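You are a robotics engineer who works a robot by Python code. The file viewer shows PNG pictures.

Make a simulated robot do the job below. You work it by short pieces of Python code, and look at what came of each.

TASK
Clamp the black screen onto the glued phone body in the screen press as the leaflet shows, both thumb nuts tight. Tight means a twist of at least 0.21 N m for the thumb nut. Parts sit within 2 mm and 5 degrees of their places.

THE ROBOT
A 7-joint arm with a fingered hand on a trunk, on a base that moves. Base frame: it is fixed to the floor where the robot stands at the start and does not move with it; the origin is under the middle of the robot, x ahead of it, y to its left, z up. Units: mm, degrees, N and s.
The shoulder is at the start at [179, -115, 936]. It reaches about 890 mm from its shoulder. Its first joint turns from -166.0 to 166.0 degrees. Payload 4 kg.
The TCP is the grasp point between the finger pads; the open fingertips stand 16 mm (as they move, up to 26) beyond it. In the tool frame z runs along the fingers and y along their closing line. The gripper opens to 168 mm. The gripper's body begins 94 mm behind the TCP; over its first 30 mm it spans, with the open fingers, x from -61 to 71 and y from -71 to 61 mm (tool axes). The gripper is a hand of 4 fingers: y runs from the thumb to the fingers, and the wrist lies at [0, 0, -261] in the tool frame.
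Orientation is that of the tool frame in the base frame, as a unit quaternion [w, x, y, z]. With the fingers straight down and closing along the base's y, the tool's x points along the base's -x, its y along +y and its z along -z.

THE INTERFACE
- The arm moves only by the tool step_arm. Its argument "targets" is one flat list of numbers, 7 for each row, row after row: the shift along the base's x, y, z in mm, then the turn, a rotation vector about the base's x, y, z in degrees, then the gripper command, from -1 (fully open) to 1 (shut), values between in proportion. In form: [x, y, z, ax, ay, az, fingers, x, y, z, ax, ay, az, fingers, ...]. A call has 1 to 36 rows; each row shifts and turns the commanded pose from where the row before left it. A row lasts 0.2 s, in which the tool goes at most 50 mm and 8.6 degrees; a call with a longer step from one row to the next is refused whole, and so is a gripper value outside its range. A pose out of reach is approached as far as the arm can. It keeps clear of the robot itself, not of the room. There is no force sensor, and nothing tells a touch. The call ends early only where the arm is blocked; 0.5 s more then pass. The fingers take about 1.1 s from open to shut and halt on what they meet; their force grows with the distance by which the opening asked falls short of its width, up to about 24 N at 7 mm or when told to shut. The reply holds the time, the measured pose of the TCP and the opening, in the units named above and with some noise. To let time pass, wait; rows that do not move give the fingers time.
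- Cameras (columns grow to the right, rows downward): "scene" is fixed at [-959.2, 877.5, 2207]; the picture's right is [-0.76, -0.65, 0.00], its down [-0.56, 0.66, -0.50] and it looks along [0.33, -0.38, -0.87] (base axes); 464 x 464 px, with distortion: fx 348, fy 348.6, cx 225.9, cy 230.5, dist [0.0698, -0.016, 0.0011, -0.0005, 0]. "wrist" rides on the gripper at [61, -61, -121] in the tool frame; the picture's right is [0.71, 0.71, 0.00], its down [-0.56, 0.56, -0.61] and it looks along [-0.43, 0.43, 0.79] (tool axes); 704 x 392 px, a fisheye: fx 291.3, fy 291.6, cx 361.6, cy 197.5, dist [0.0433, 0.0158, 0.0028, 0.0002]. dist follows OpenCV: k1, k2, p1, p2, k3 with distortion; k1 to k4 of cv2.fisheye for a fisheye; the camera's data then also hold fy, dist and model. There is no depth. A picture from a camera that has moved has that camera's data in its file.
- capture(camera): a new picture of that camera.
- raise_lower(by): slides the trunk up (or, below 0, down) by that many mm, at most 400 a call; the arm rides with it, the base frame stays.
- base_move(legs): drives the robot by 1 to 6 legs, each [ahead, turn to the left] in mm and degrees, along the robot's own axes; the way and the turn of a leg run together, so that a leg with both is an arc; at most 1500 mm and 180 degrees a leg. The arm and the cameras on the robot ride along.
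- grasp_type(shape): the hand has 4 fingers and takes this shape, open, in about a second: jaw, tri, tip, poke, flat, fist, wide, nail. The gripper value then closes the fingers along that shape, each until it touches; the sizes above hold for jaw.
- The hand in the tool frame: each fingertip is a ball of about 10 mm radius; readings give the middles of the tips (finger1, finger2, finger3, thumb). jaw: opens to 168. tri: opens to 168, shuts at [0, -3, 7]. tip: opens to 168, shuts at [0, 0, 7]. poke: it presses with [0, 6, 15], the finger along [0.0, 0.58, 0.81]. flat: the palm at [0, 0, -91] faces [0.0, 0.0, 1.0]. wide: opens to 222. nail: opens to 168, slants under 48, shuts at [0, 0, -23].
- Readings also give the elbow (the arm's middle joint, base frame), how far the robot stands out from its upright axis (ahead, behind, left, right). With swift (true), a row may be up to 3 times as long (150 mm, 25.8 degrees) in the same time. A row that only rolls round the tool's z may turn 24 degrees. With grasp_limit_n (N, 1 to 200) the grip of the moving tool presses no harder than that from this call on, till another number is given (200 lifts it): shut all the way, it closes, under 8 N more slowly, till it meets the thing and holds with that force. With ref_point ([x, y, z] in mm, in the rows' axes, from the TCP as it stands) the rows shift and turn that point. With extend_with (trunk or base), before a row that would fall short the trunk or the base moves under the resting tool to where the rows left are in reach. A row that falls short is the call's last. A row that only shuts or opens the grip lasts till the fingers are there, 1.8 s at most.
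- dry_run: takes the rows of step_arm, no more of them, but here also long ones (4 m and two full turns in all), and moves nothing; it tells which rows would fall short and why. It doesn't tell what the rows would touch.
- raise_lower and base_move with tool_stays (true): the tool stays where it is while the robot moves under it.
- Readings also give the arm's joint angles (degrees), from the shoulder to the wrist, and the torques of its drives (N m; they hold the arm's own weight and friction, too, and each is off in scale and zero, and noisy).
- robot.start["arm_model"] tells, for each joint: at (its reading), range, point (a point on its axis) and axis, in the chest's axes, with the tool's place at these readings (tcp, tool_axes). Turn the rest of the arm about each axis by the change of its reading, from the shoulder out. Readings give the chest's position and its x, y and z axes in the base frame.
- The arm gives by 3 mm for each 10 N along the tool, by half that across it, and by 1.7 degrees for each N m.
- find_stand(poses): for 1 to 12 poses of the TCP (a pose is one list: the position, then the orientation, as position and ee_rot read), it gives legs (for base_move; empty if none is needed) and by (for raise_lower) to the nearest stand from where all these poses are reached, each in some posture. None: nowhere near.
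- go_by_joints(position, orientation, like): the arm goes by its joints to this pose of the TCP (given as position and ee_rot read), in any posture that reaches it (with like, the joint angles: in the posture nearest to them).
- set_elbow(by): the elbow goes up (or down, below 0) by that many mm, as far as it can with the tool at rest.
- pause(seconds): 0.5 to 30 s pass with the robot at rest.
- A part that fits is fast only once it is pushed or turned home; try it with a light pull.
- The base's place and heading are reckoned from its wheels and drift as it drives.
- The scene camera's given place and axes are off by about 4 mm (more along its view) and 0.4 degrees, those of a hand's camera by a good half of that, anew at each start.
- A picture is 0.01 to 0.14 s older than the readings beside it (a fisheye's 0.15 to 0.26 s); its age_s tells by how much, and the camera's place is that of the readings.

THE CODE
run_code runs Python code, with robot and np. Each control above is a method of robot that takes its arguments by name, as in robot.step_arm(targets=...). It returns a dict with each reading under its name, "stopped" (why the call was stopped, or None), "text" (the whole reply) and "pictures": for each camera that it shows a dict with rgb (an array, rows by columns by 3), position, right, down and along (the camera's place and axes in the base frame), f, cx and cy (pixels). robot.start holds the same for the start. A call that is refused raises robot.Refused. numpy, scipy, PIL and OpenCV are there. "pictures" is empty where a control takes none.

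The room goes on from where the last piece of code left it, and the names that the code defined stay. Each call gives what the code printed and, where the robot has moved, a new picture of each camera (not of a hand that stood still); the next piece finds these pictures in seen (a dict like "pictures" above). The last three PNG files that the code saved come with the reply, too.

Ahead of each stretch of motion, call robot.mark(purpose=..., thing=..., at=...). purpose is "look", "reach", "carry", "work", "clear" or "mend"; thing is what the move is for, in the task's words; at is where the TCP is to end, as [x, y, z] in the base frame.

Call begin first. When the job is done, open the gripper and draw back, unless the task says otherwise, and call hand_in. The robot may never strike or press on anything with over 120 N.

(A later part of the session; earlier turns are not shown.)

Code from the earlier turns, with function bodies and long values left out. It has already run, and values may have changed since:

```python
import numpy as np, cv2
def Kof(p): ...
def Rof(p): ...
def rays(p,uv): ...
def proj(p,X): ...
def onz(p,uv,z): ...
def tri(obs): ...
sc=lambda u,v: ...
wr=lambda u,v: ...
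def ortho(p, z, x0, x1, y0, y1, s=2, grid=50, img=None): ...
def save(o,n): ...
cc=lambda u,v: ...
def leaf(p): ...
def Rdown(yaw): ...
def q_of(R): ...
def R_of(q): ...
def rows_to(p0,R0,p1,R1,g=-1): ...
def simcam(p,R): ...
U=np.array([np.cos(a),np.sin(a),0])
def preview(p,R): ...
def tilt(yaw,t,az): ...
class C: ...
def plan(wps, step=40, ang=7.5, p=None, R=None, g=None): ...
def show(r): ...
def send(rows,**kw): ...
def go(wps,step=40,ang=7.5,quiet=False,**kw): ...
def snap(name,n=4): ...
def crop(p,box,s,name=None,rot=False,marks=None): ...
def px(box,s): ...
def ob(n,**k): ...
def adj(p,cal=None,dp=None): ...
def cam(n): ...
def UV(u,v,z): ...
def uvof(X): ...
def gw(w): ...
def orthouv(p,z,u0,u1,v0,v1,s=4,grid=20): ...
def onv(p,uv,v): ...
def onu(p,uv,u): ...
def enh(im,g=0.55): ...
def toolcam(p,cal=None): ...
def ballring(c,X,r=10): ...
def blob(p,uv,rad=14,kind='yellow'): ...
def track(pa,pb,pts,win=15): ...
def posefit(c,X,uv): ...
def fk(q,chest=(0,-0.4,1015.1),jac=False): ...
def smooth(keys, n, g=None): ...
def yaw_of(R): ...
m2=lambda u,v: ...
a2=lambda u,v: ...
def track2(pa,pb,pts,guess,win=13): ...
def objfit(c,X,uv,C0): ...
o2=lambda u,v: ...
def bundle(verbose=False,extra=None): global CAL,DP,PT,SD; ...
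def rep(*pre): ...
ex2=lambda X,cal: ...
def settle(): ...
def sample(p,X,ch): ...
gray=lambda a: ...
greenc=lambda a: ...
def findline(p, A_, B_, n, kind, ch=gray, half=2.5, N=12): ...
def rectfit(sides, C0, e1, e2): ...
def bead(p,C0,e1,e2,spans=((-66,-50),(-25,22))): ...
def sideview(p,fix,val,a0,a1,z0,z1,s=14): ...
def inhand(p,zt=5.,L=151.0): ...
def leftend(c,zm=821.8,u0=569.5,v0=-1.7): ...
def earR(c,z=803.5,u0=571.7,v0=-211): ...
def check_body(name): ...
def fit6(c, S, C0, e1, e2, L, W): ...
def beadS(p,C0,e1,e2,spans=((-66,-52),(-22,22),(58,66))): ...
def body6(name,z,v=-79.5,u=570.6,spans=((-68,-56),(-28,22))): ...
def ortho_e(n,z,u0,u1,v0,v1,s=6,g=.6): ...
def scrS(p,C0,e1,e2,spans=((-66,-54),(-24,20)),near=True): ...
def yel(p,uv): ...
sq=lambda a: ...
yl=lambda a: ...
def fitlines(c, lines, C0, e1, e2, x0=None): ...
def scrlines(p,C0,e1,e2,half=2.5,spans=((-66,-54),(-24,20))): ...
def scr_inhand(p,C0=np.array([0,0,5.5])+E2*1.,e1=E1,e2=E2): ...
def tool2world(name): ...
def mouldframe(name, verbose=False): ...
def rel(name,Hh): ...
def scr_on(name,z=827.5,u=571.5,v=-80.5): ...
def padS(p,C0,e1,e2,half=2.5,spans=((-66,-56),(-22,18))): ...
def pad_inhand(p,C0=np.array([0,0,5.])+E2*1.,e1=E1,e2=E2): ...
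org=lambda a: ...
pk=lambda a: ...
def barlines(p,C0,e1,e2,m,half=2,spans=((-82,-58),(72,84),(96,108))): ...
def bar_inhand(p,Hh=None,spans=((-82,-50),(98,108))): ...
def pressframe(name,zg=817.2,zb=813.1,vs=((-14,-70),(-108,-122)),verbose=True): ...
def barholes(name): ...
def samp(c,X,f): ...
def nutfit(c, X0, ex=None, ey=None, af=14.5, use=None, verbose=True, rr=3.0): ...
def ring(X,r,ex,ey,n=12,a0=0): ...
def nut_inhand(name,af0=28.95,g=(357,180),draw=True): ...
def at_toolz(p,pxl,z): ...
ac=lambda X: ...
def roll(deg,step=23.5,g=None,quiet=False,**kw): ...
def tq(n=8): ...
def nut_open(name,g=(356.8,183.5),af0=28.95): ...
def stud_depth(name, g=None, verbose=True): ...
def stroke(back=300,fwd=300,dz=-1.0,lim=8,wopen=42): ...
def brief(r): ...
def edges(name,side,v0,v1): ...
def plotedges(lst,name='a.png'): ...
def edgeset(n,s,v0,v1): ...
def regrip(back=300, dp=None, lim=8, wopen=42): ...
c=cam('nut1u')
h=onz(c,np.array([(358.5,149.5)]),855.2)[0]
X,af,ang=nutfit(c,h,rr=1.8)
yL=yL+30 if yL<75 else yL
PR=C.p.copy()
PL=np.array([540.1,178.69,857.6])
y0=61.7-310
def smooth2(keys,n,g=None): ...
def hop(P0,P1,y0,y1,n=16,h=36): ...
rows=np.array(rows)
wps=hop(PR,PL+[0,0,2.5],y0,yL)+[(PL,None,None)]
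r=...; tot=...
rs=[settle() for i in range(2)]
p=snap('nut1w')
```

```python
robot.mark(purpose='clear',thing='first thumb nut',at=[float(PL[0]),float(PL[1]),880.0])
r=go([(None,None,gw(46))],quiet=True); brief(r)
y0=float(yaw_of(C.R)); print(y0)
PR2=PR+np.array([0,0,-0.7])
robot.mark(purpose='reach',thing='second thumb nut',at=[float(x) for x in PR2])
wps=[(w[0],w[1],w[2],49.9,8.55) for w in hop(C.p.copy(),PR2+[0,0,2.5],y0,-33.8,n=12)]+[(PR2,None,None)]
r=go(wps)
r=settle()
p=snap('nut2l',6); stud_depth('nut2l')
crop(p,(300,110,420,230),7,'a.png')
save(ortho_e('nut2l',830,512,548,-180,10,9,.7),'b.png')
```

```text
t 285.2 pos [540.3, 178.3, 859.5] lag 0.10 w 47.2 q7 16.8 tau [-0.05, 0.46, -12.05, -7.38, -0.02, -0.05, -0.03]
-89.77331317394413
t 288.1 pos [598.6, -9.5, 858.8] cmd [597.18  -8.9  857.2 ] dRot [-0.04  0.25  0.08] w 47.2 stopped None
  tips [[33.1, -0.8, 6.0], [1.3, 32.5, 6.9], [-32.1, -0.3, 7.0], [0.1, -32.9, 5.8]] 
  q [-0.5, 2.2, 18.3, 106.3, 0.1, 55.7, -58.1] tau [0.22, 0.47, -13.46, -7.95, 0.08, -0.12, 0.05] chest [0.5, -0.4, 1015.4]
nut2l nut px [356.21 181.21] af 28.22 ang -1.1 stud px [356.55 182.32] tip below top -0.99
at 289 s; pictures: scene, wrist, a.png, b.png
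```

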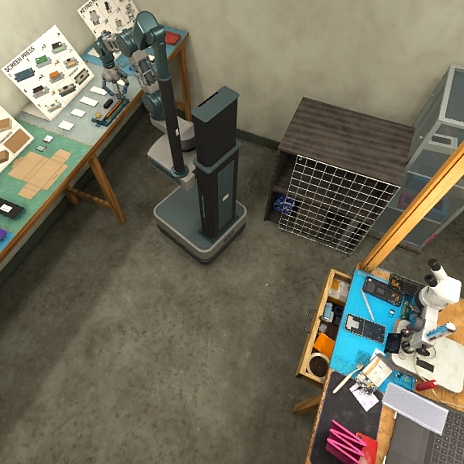

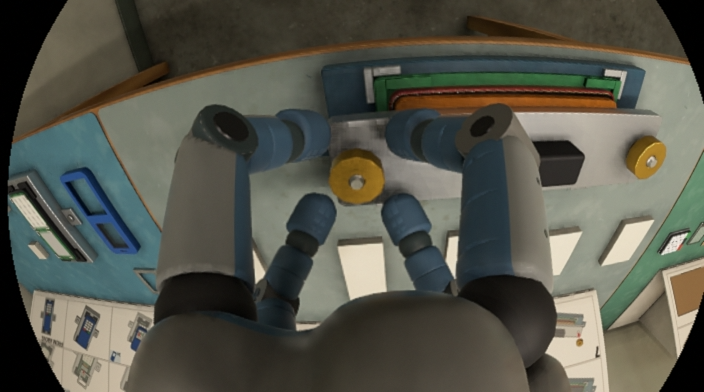

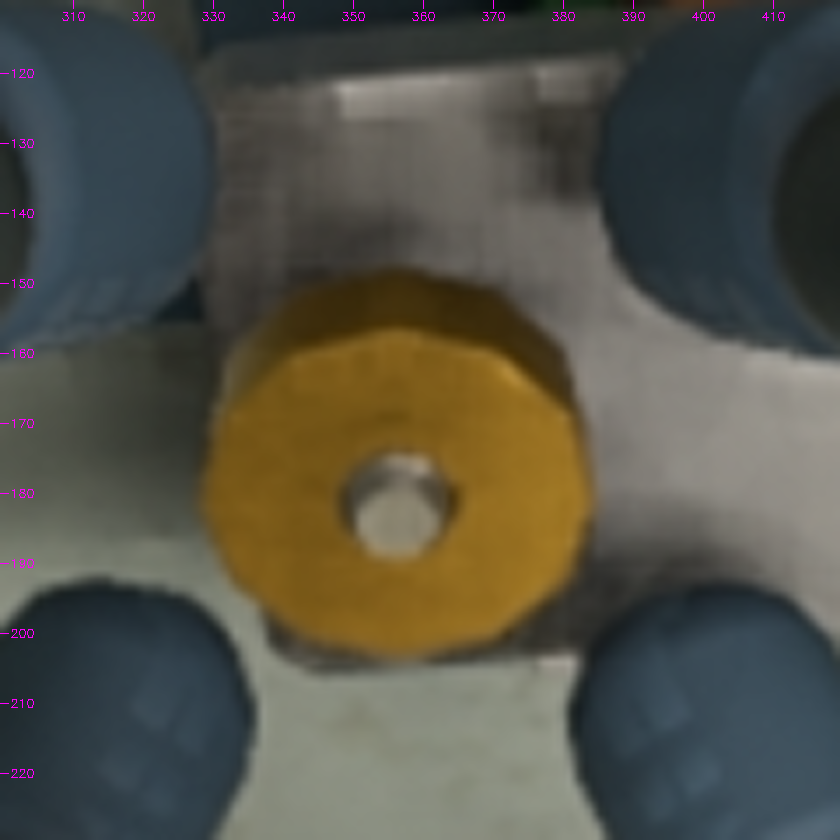

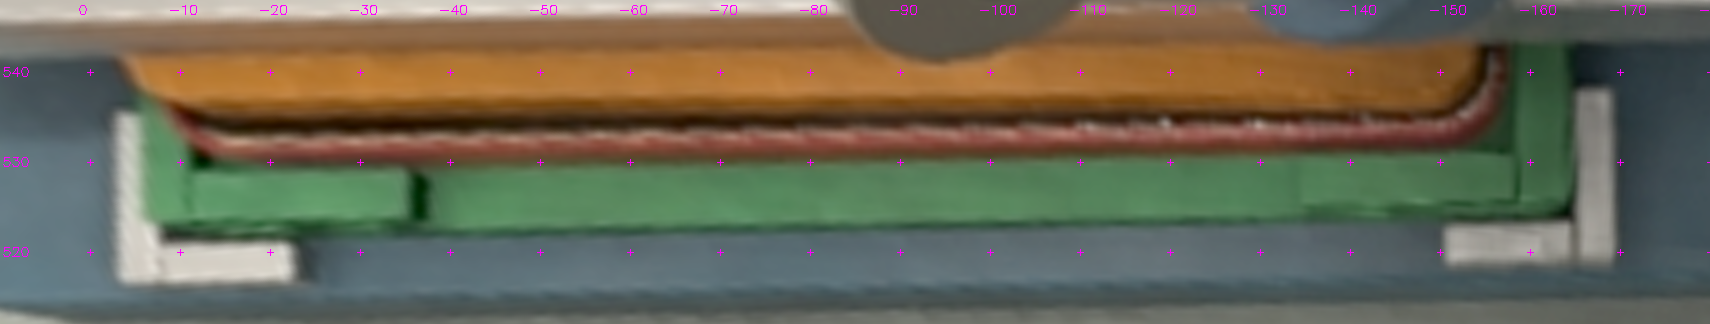

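```python
robot.mark(purpose='work',thing='second thumb nut',at=[float(x) for x in C.p])
r=go([(None,None,gw(20))],grasp_limit_n=12,quiet=True); brief(r)
tot=0; T=[]
for i in range(10):
    a=20 if (not T or T[-1]<0.2) else 10
    r=roll(-a,step=10,quiet=True); tot+=a; print(tot,end=' '); brief(r); T.append(r['joint torques'][6])
    if T[-1]>0.34: break
rs=[settle() for i in range(3)]; print([x['joint torques'][6] for x in rs])
p=snap('nut2m')
crop(p,(320,130,395,215),11,'a.png')
```

```text
t 289.9 pos [599.1, -10.0, 858.4] lag 0.08 w 27.1 q7 -58.1 tau [-0.52, -0.04, -13.72, -6.81, -0.39, 0.41, 0.02]
20 t 290.7 pos [599.1, -9.8, 858.3] lag 0.72 w 26.8 q7 -39.8 tau [-0.54, 0.79, -12.88, -5.73, 0.01, 0.84, 0.36]
[0.35, 0.37, 0.35]
at 292 s; pictures: scene, wrist, a.png
```

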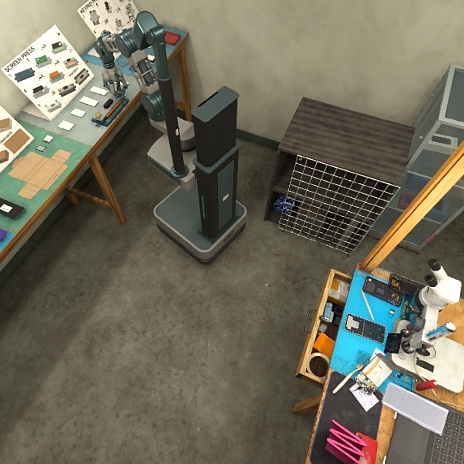

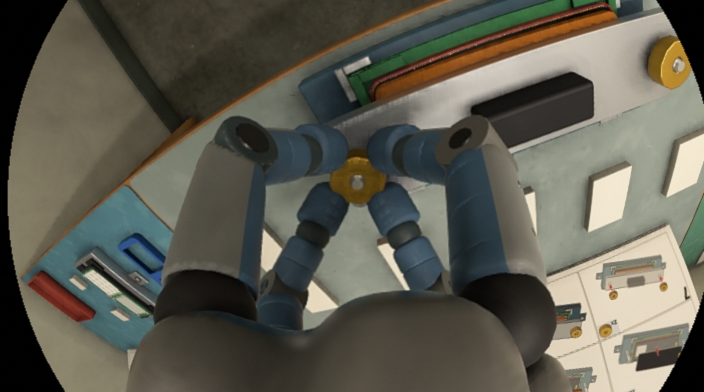

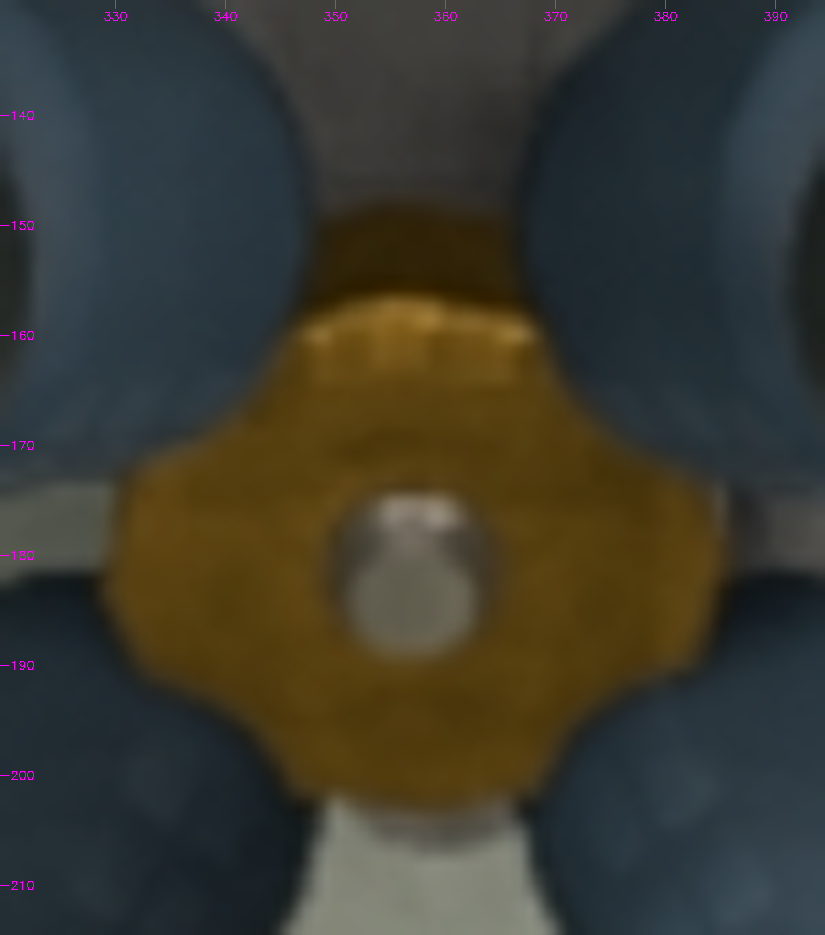

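```python
end=UV(545,-135,975)
robot.mark(purpose='clear',thing='second thumb nut',at=[float(x) for x in end])
r=go([(None,None,gw(48))],quiet=True); brief(r)
p0=C.p.copy(); y0=float(yaw_of(C.R))
keys=[(0,p0,y0),(0.25,p0+[0,0,26],y0+3),(0.6,UV(562,-163,933),-40),(1,end,-28.6)]
wps=smooth(keys,8,g=([0,0.25,1],[gw(48),gw(55),-1]))
r=go(wps)
r=settle(); show(r)
p=snap('fin',8)
q=dict(p); q['rgb']=enh(p['rgb'],0.8); crop(q,(240,30,560,190),5,'a.png')
save(ortho_e('fin',830,505,625,-215,55,6,.75),'b.png')
```

```text
t 293.4 pos [598.2, -9.3, 858.5] lag 0.05 w 48.3 q7 -39.2 tau [-0.08, 0.43, -13.16, -7.94, 0.04, -0.07, -0.04]
t 296.1 pos [561.7, 22.5, 976.8] cmd [560.94  24.37 975.  ] dRot [-0.17 -0.19 -0.  ] w 167.7 stopped None
  tips [[93.7, 0.4, 5.8], [-0.5, 93.9, 6.0], [-94.2, -0.1, 6.9], [-0.2, -94.0, 6.9]] 
  q [-4.0, 1.9, 2.9, 101.8, 0.4, 75.1, -59.7] tau [0.22, 0.53, -9.94, -8.93, -0.11, -0.07, -0.03] chest [0.5, -0.5, 1015.5]
t 296.6 pos [561.6, 22.5, 976.9] cmd [560.94  24.37 975.  ] dRot [-0.17 -0.19 -0.  ] w 167.7 stopped None
  tips [[93.7, 0.4, 5.8], [-0.5, 93.9, 6.0], [-94.2, -0.1, 6.9], [-0.2, -94.0, 6.9]] 
  q [-4.0, 1.9, 2.9, 101.8, 0.4, 75.1, -59.7] tau [-0.07, 0.38, -10.55, -8.76, 0.09, -0.09, -0.03] chest [0.4, -0.4, 1015.5]
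at 297 s; pictures: scene, wrist, a.png, b.png
```

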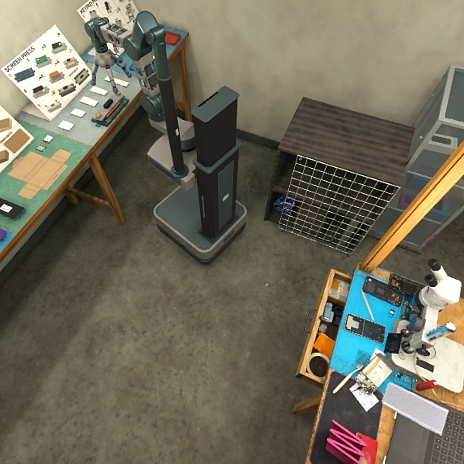

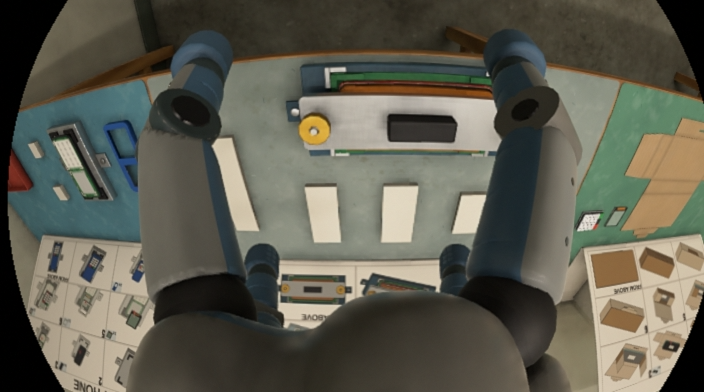

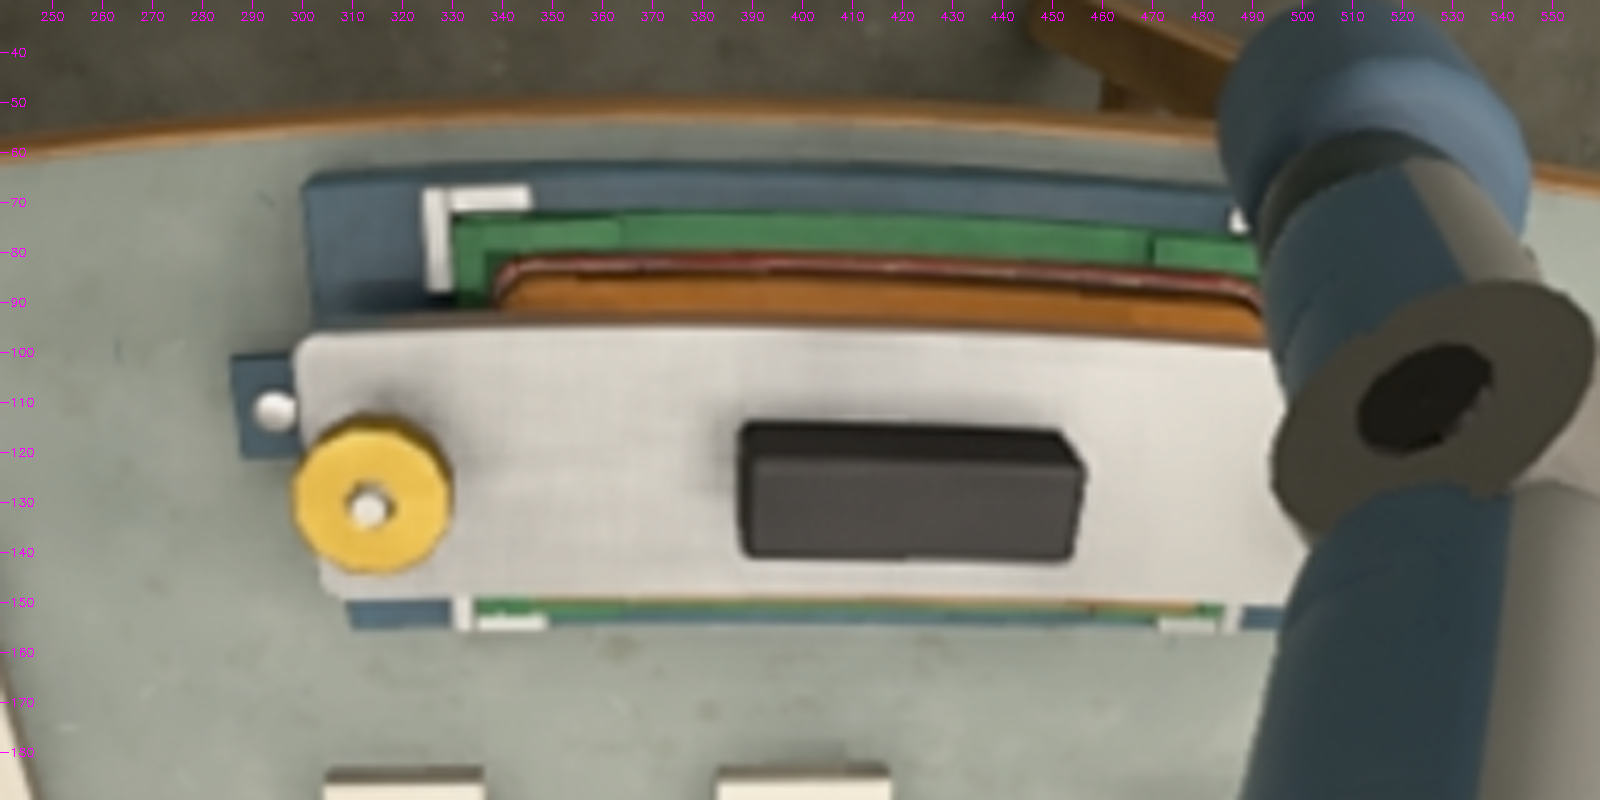

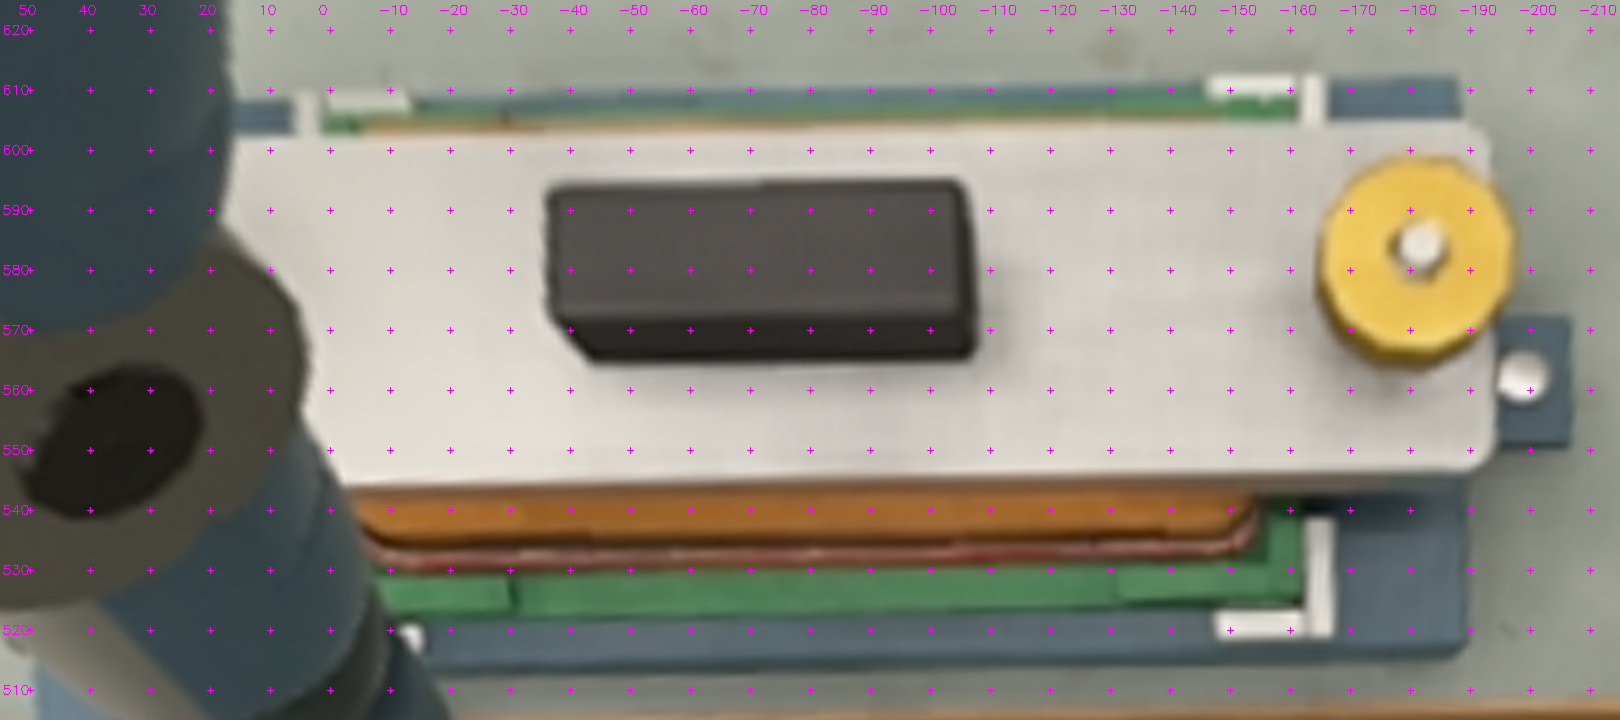

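```python
print('distance from base edge: pad, dark strip (screen), body foot')
for n,s in (('nut2l',-1),('fin',-1),('nut2j',1)):
    try: print(n,[edgeset(n,s,a,b).round(2).tolist() for a,b in ((-40,-56),(-66,-84),(-104,-124))])
    except Exception as e: print(n,e)
c=cam('fin')
og=lambda a:a[...,0]-a[...,2]
for v in (-20,-80,-138):
    u0=569.3-0.0135*(v-5)
    far=uvof(findline(c,UV(u0+35,v+6,831.2),UV(u0+35,v-6,831.2),U,'down',og,2.5,8)).mean(0)[0]
    bn=uvof(findline(c,UV(u0-50,v+6,813.1),UV(u0-50,v-6,813.1),U,'up',lambda a:a[...,2],2.5,8)).mean(0)[0]
    bf=uvof(findline(c,UV(u0+50,v+6,813.1),UV(u0+50,v-6,813.1),U,'up',lambda a:a[...,0],2.5,8)).mean(0)[0]
    print(v,'pad far edge %.2f base %.2f %.2f -> pad centre offset %.2f'%(far,bn,bf,far-33.9-(bn+bf)/2))
a=ortho_e('nut1u',830,512,548,-30,30,12,.7); b=ortho_e('nut2l',830,512,548,-189,-129,12,.7)
save(np.hstack([a,b]),'a.png')
s0=robot.start['pictures']['scene']['rgb']; s1=robot.capture(camera='scene')['pictures']['scene']['rgb']
save(cv2.resize(np.hstack([s0[:270,:250],s1[:270,:250]]),None,fx=3.4,fy=3.4,interpolation=cv2.INTER_CUBIC),'b.png')
```

```text
distance from base edge: pad, dark strip (screen), body foot
nut2l [[16.99, 15.87, 13.45], [16.6, 15.73, 13.33], [16.24, 15.64, 13.42]]
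fin [[16.36, 15.64, 13.01], [16.14, 15.42, 13.05], [16.05, 15.55, 13.09]]
nut2j [[14.89, 14.03, 13.03], [15.1, 14.12, 12.46], [15.32, 14.39, 12.54]]
-20 pad far edge 604.57 base 517.79 618.18 -> pad centre offset 2.68
-80 pad far edge 605.34 base 519.15 619.86 -> pad centre offset 1.93
-138 pad far edge 606.12 base 519.72 620.56 -> pad centre offset 2.08
at 297 s; pictures: a.png, b.png
```

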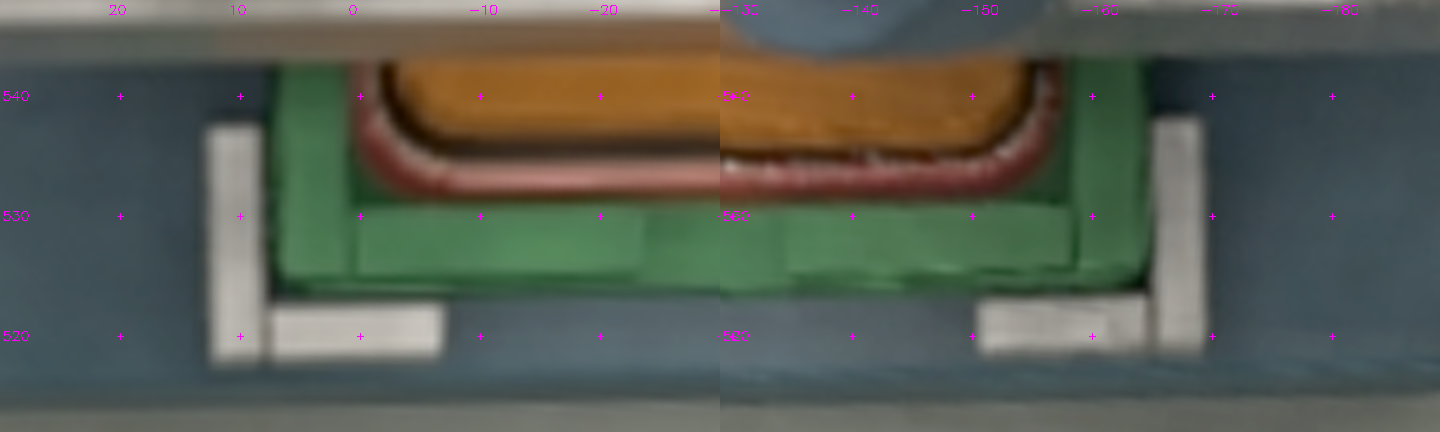

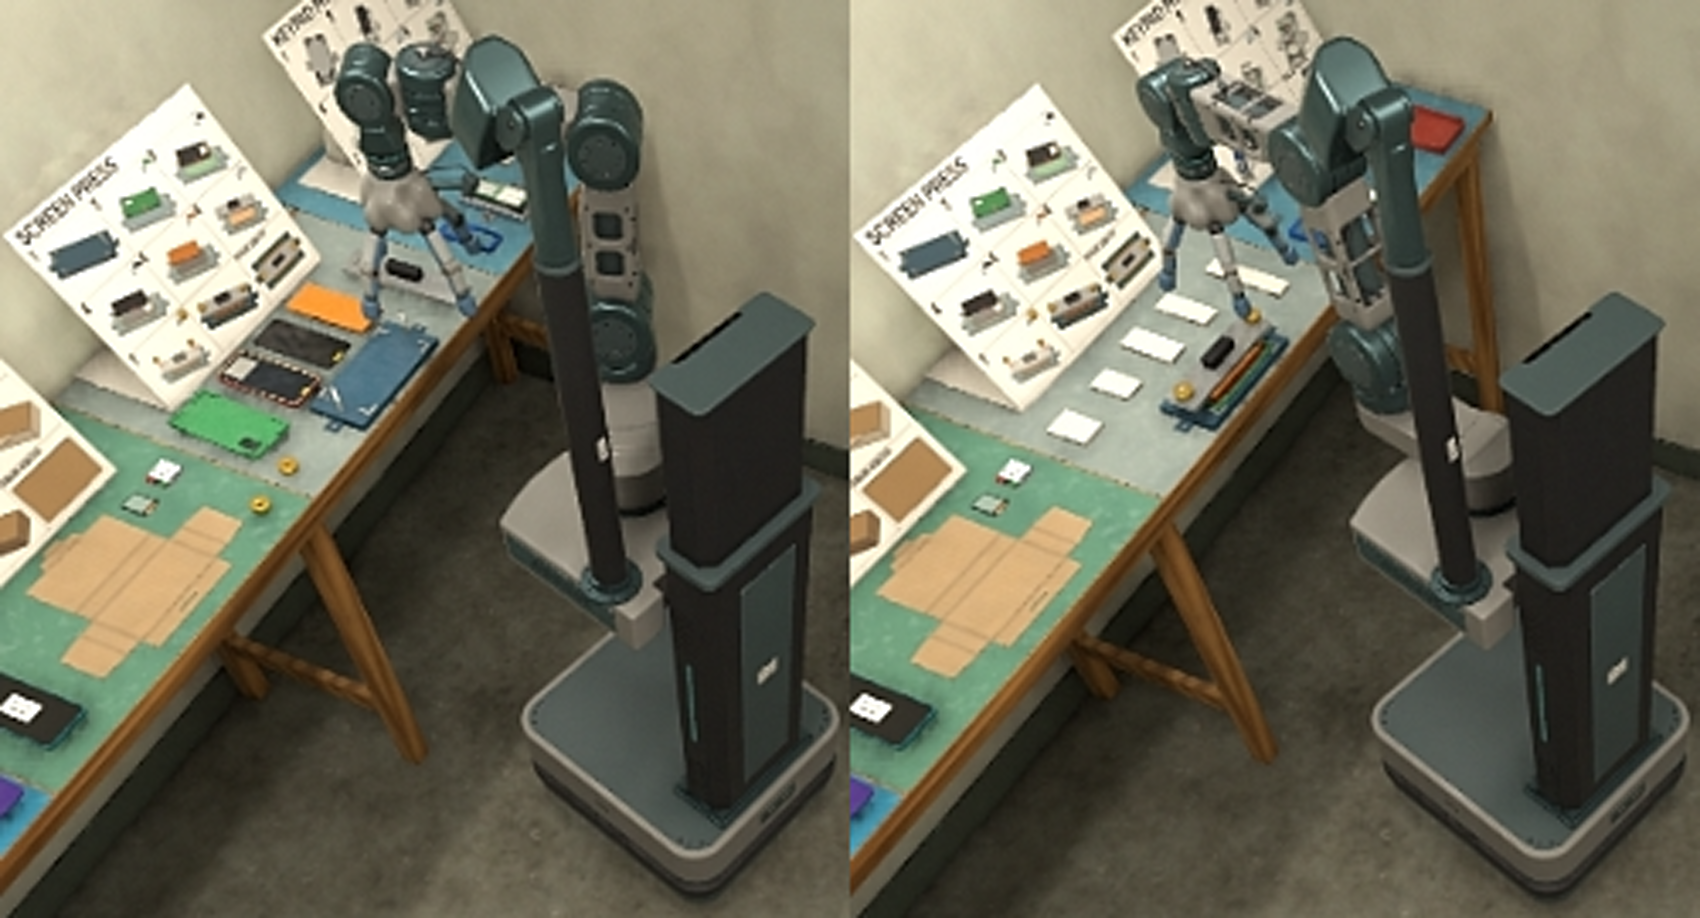

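Request:
hand_in()

```text
Handed in.
```

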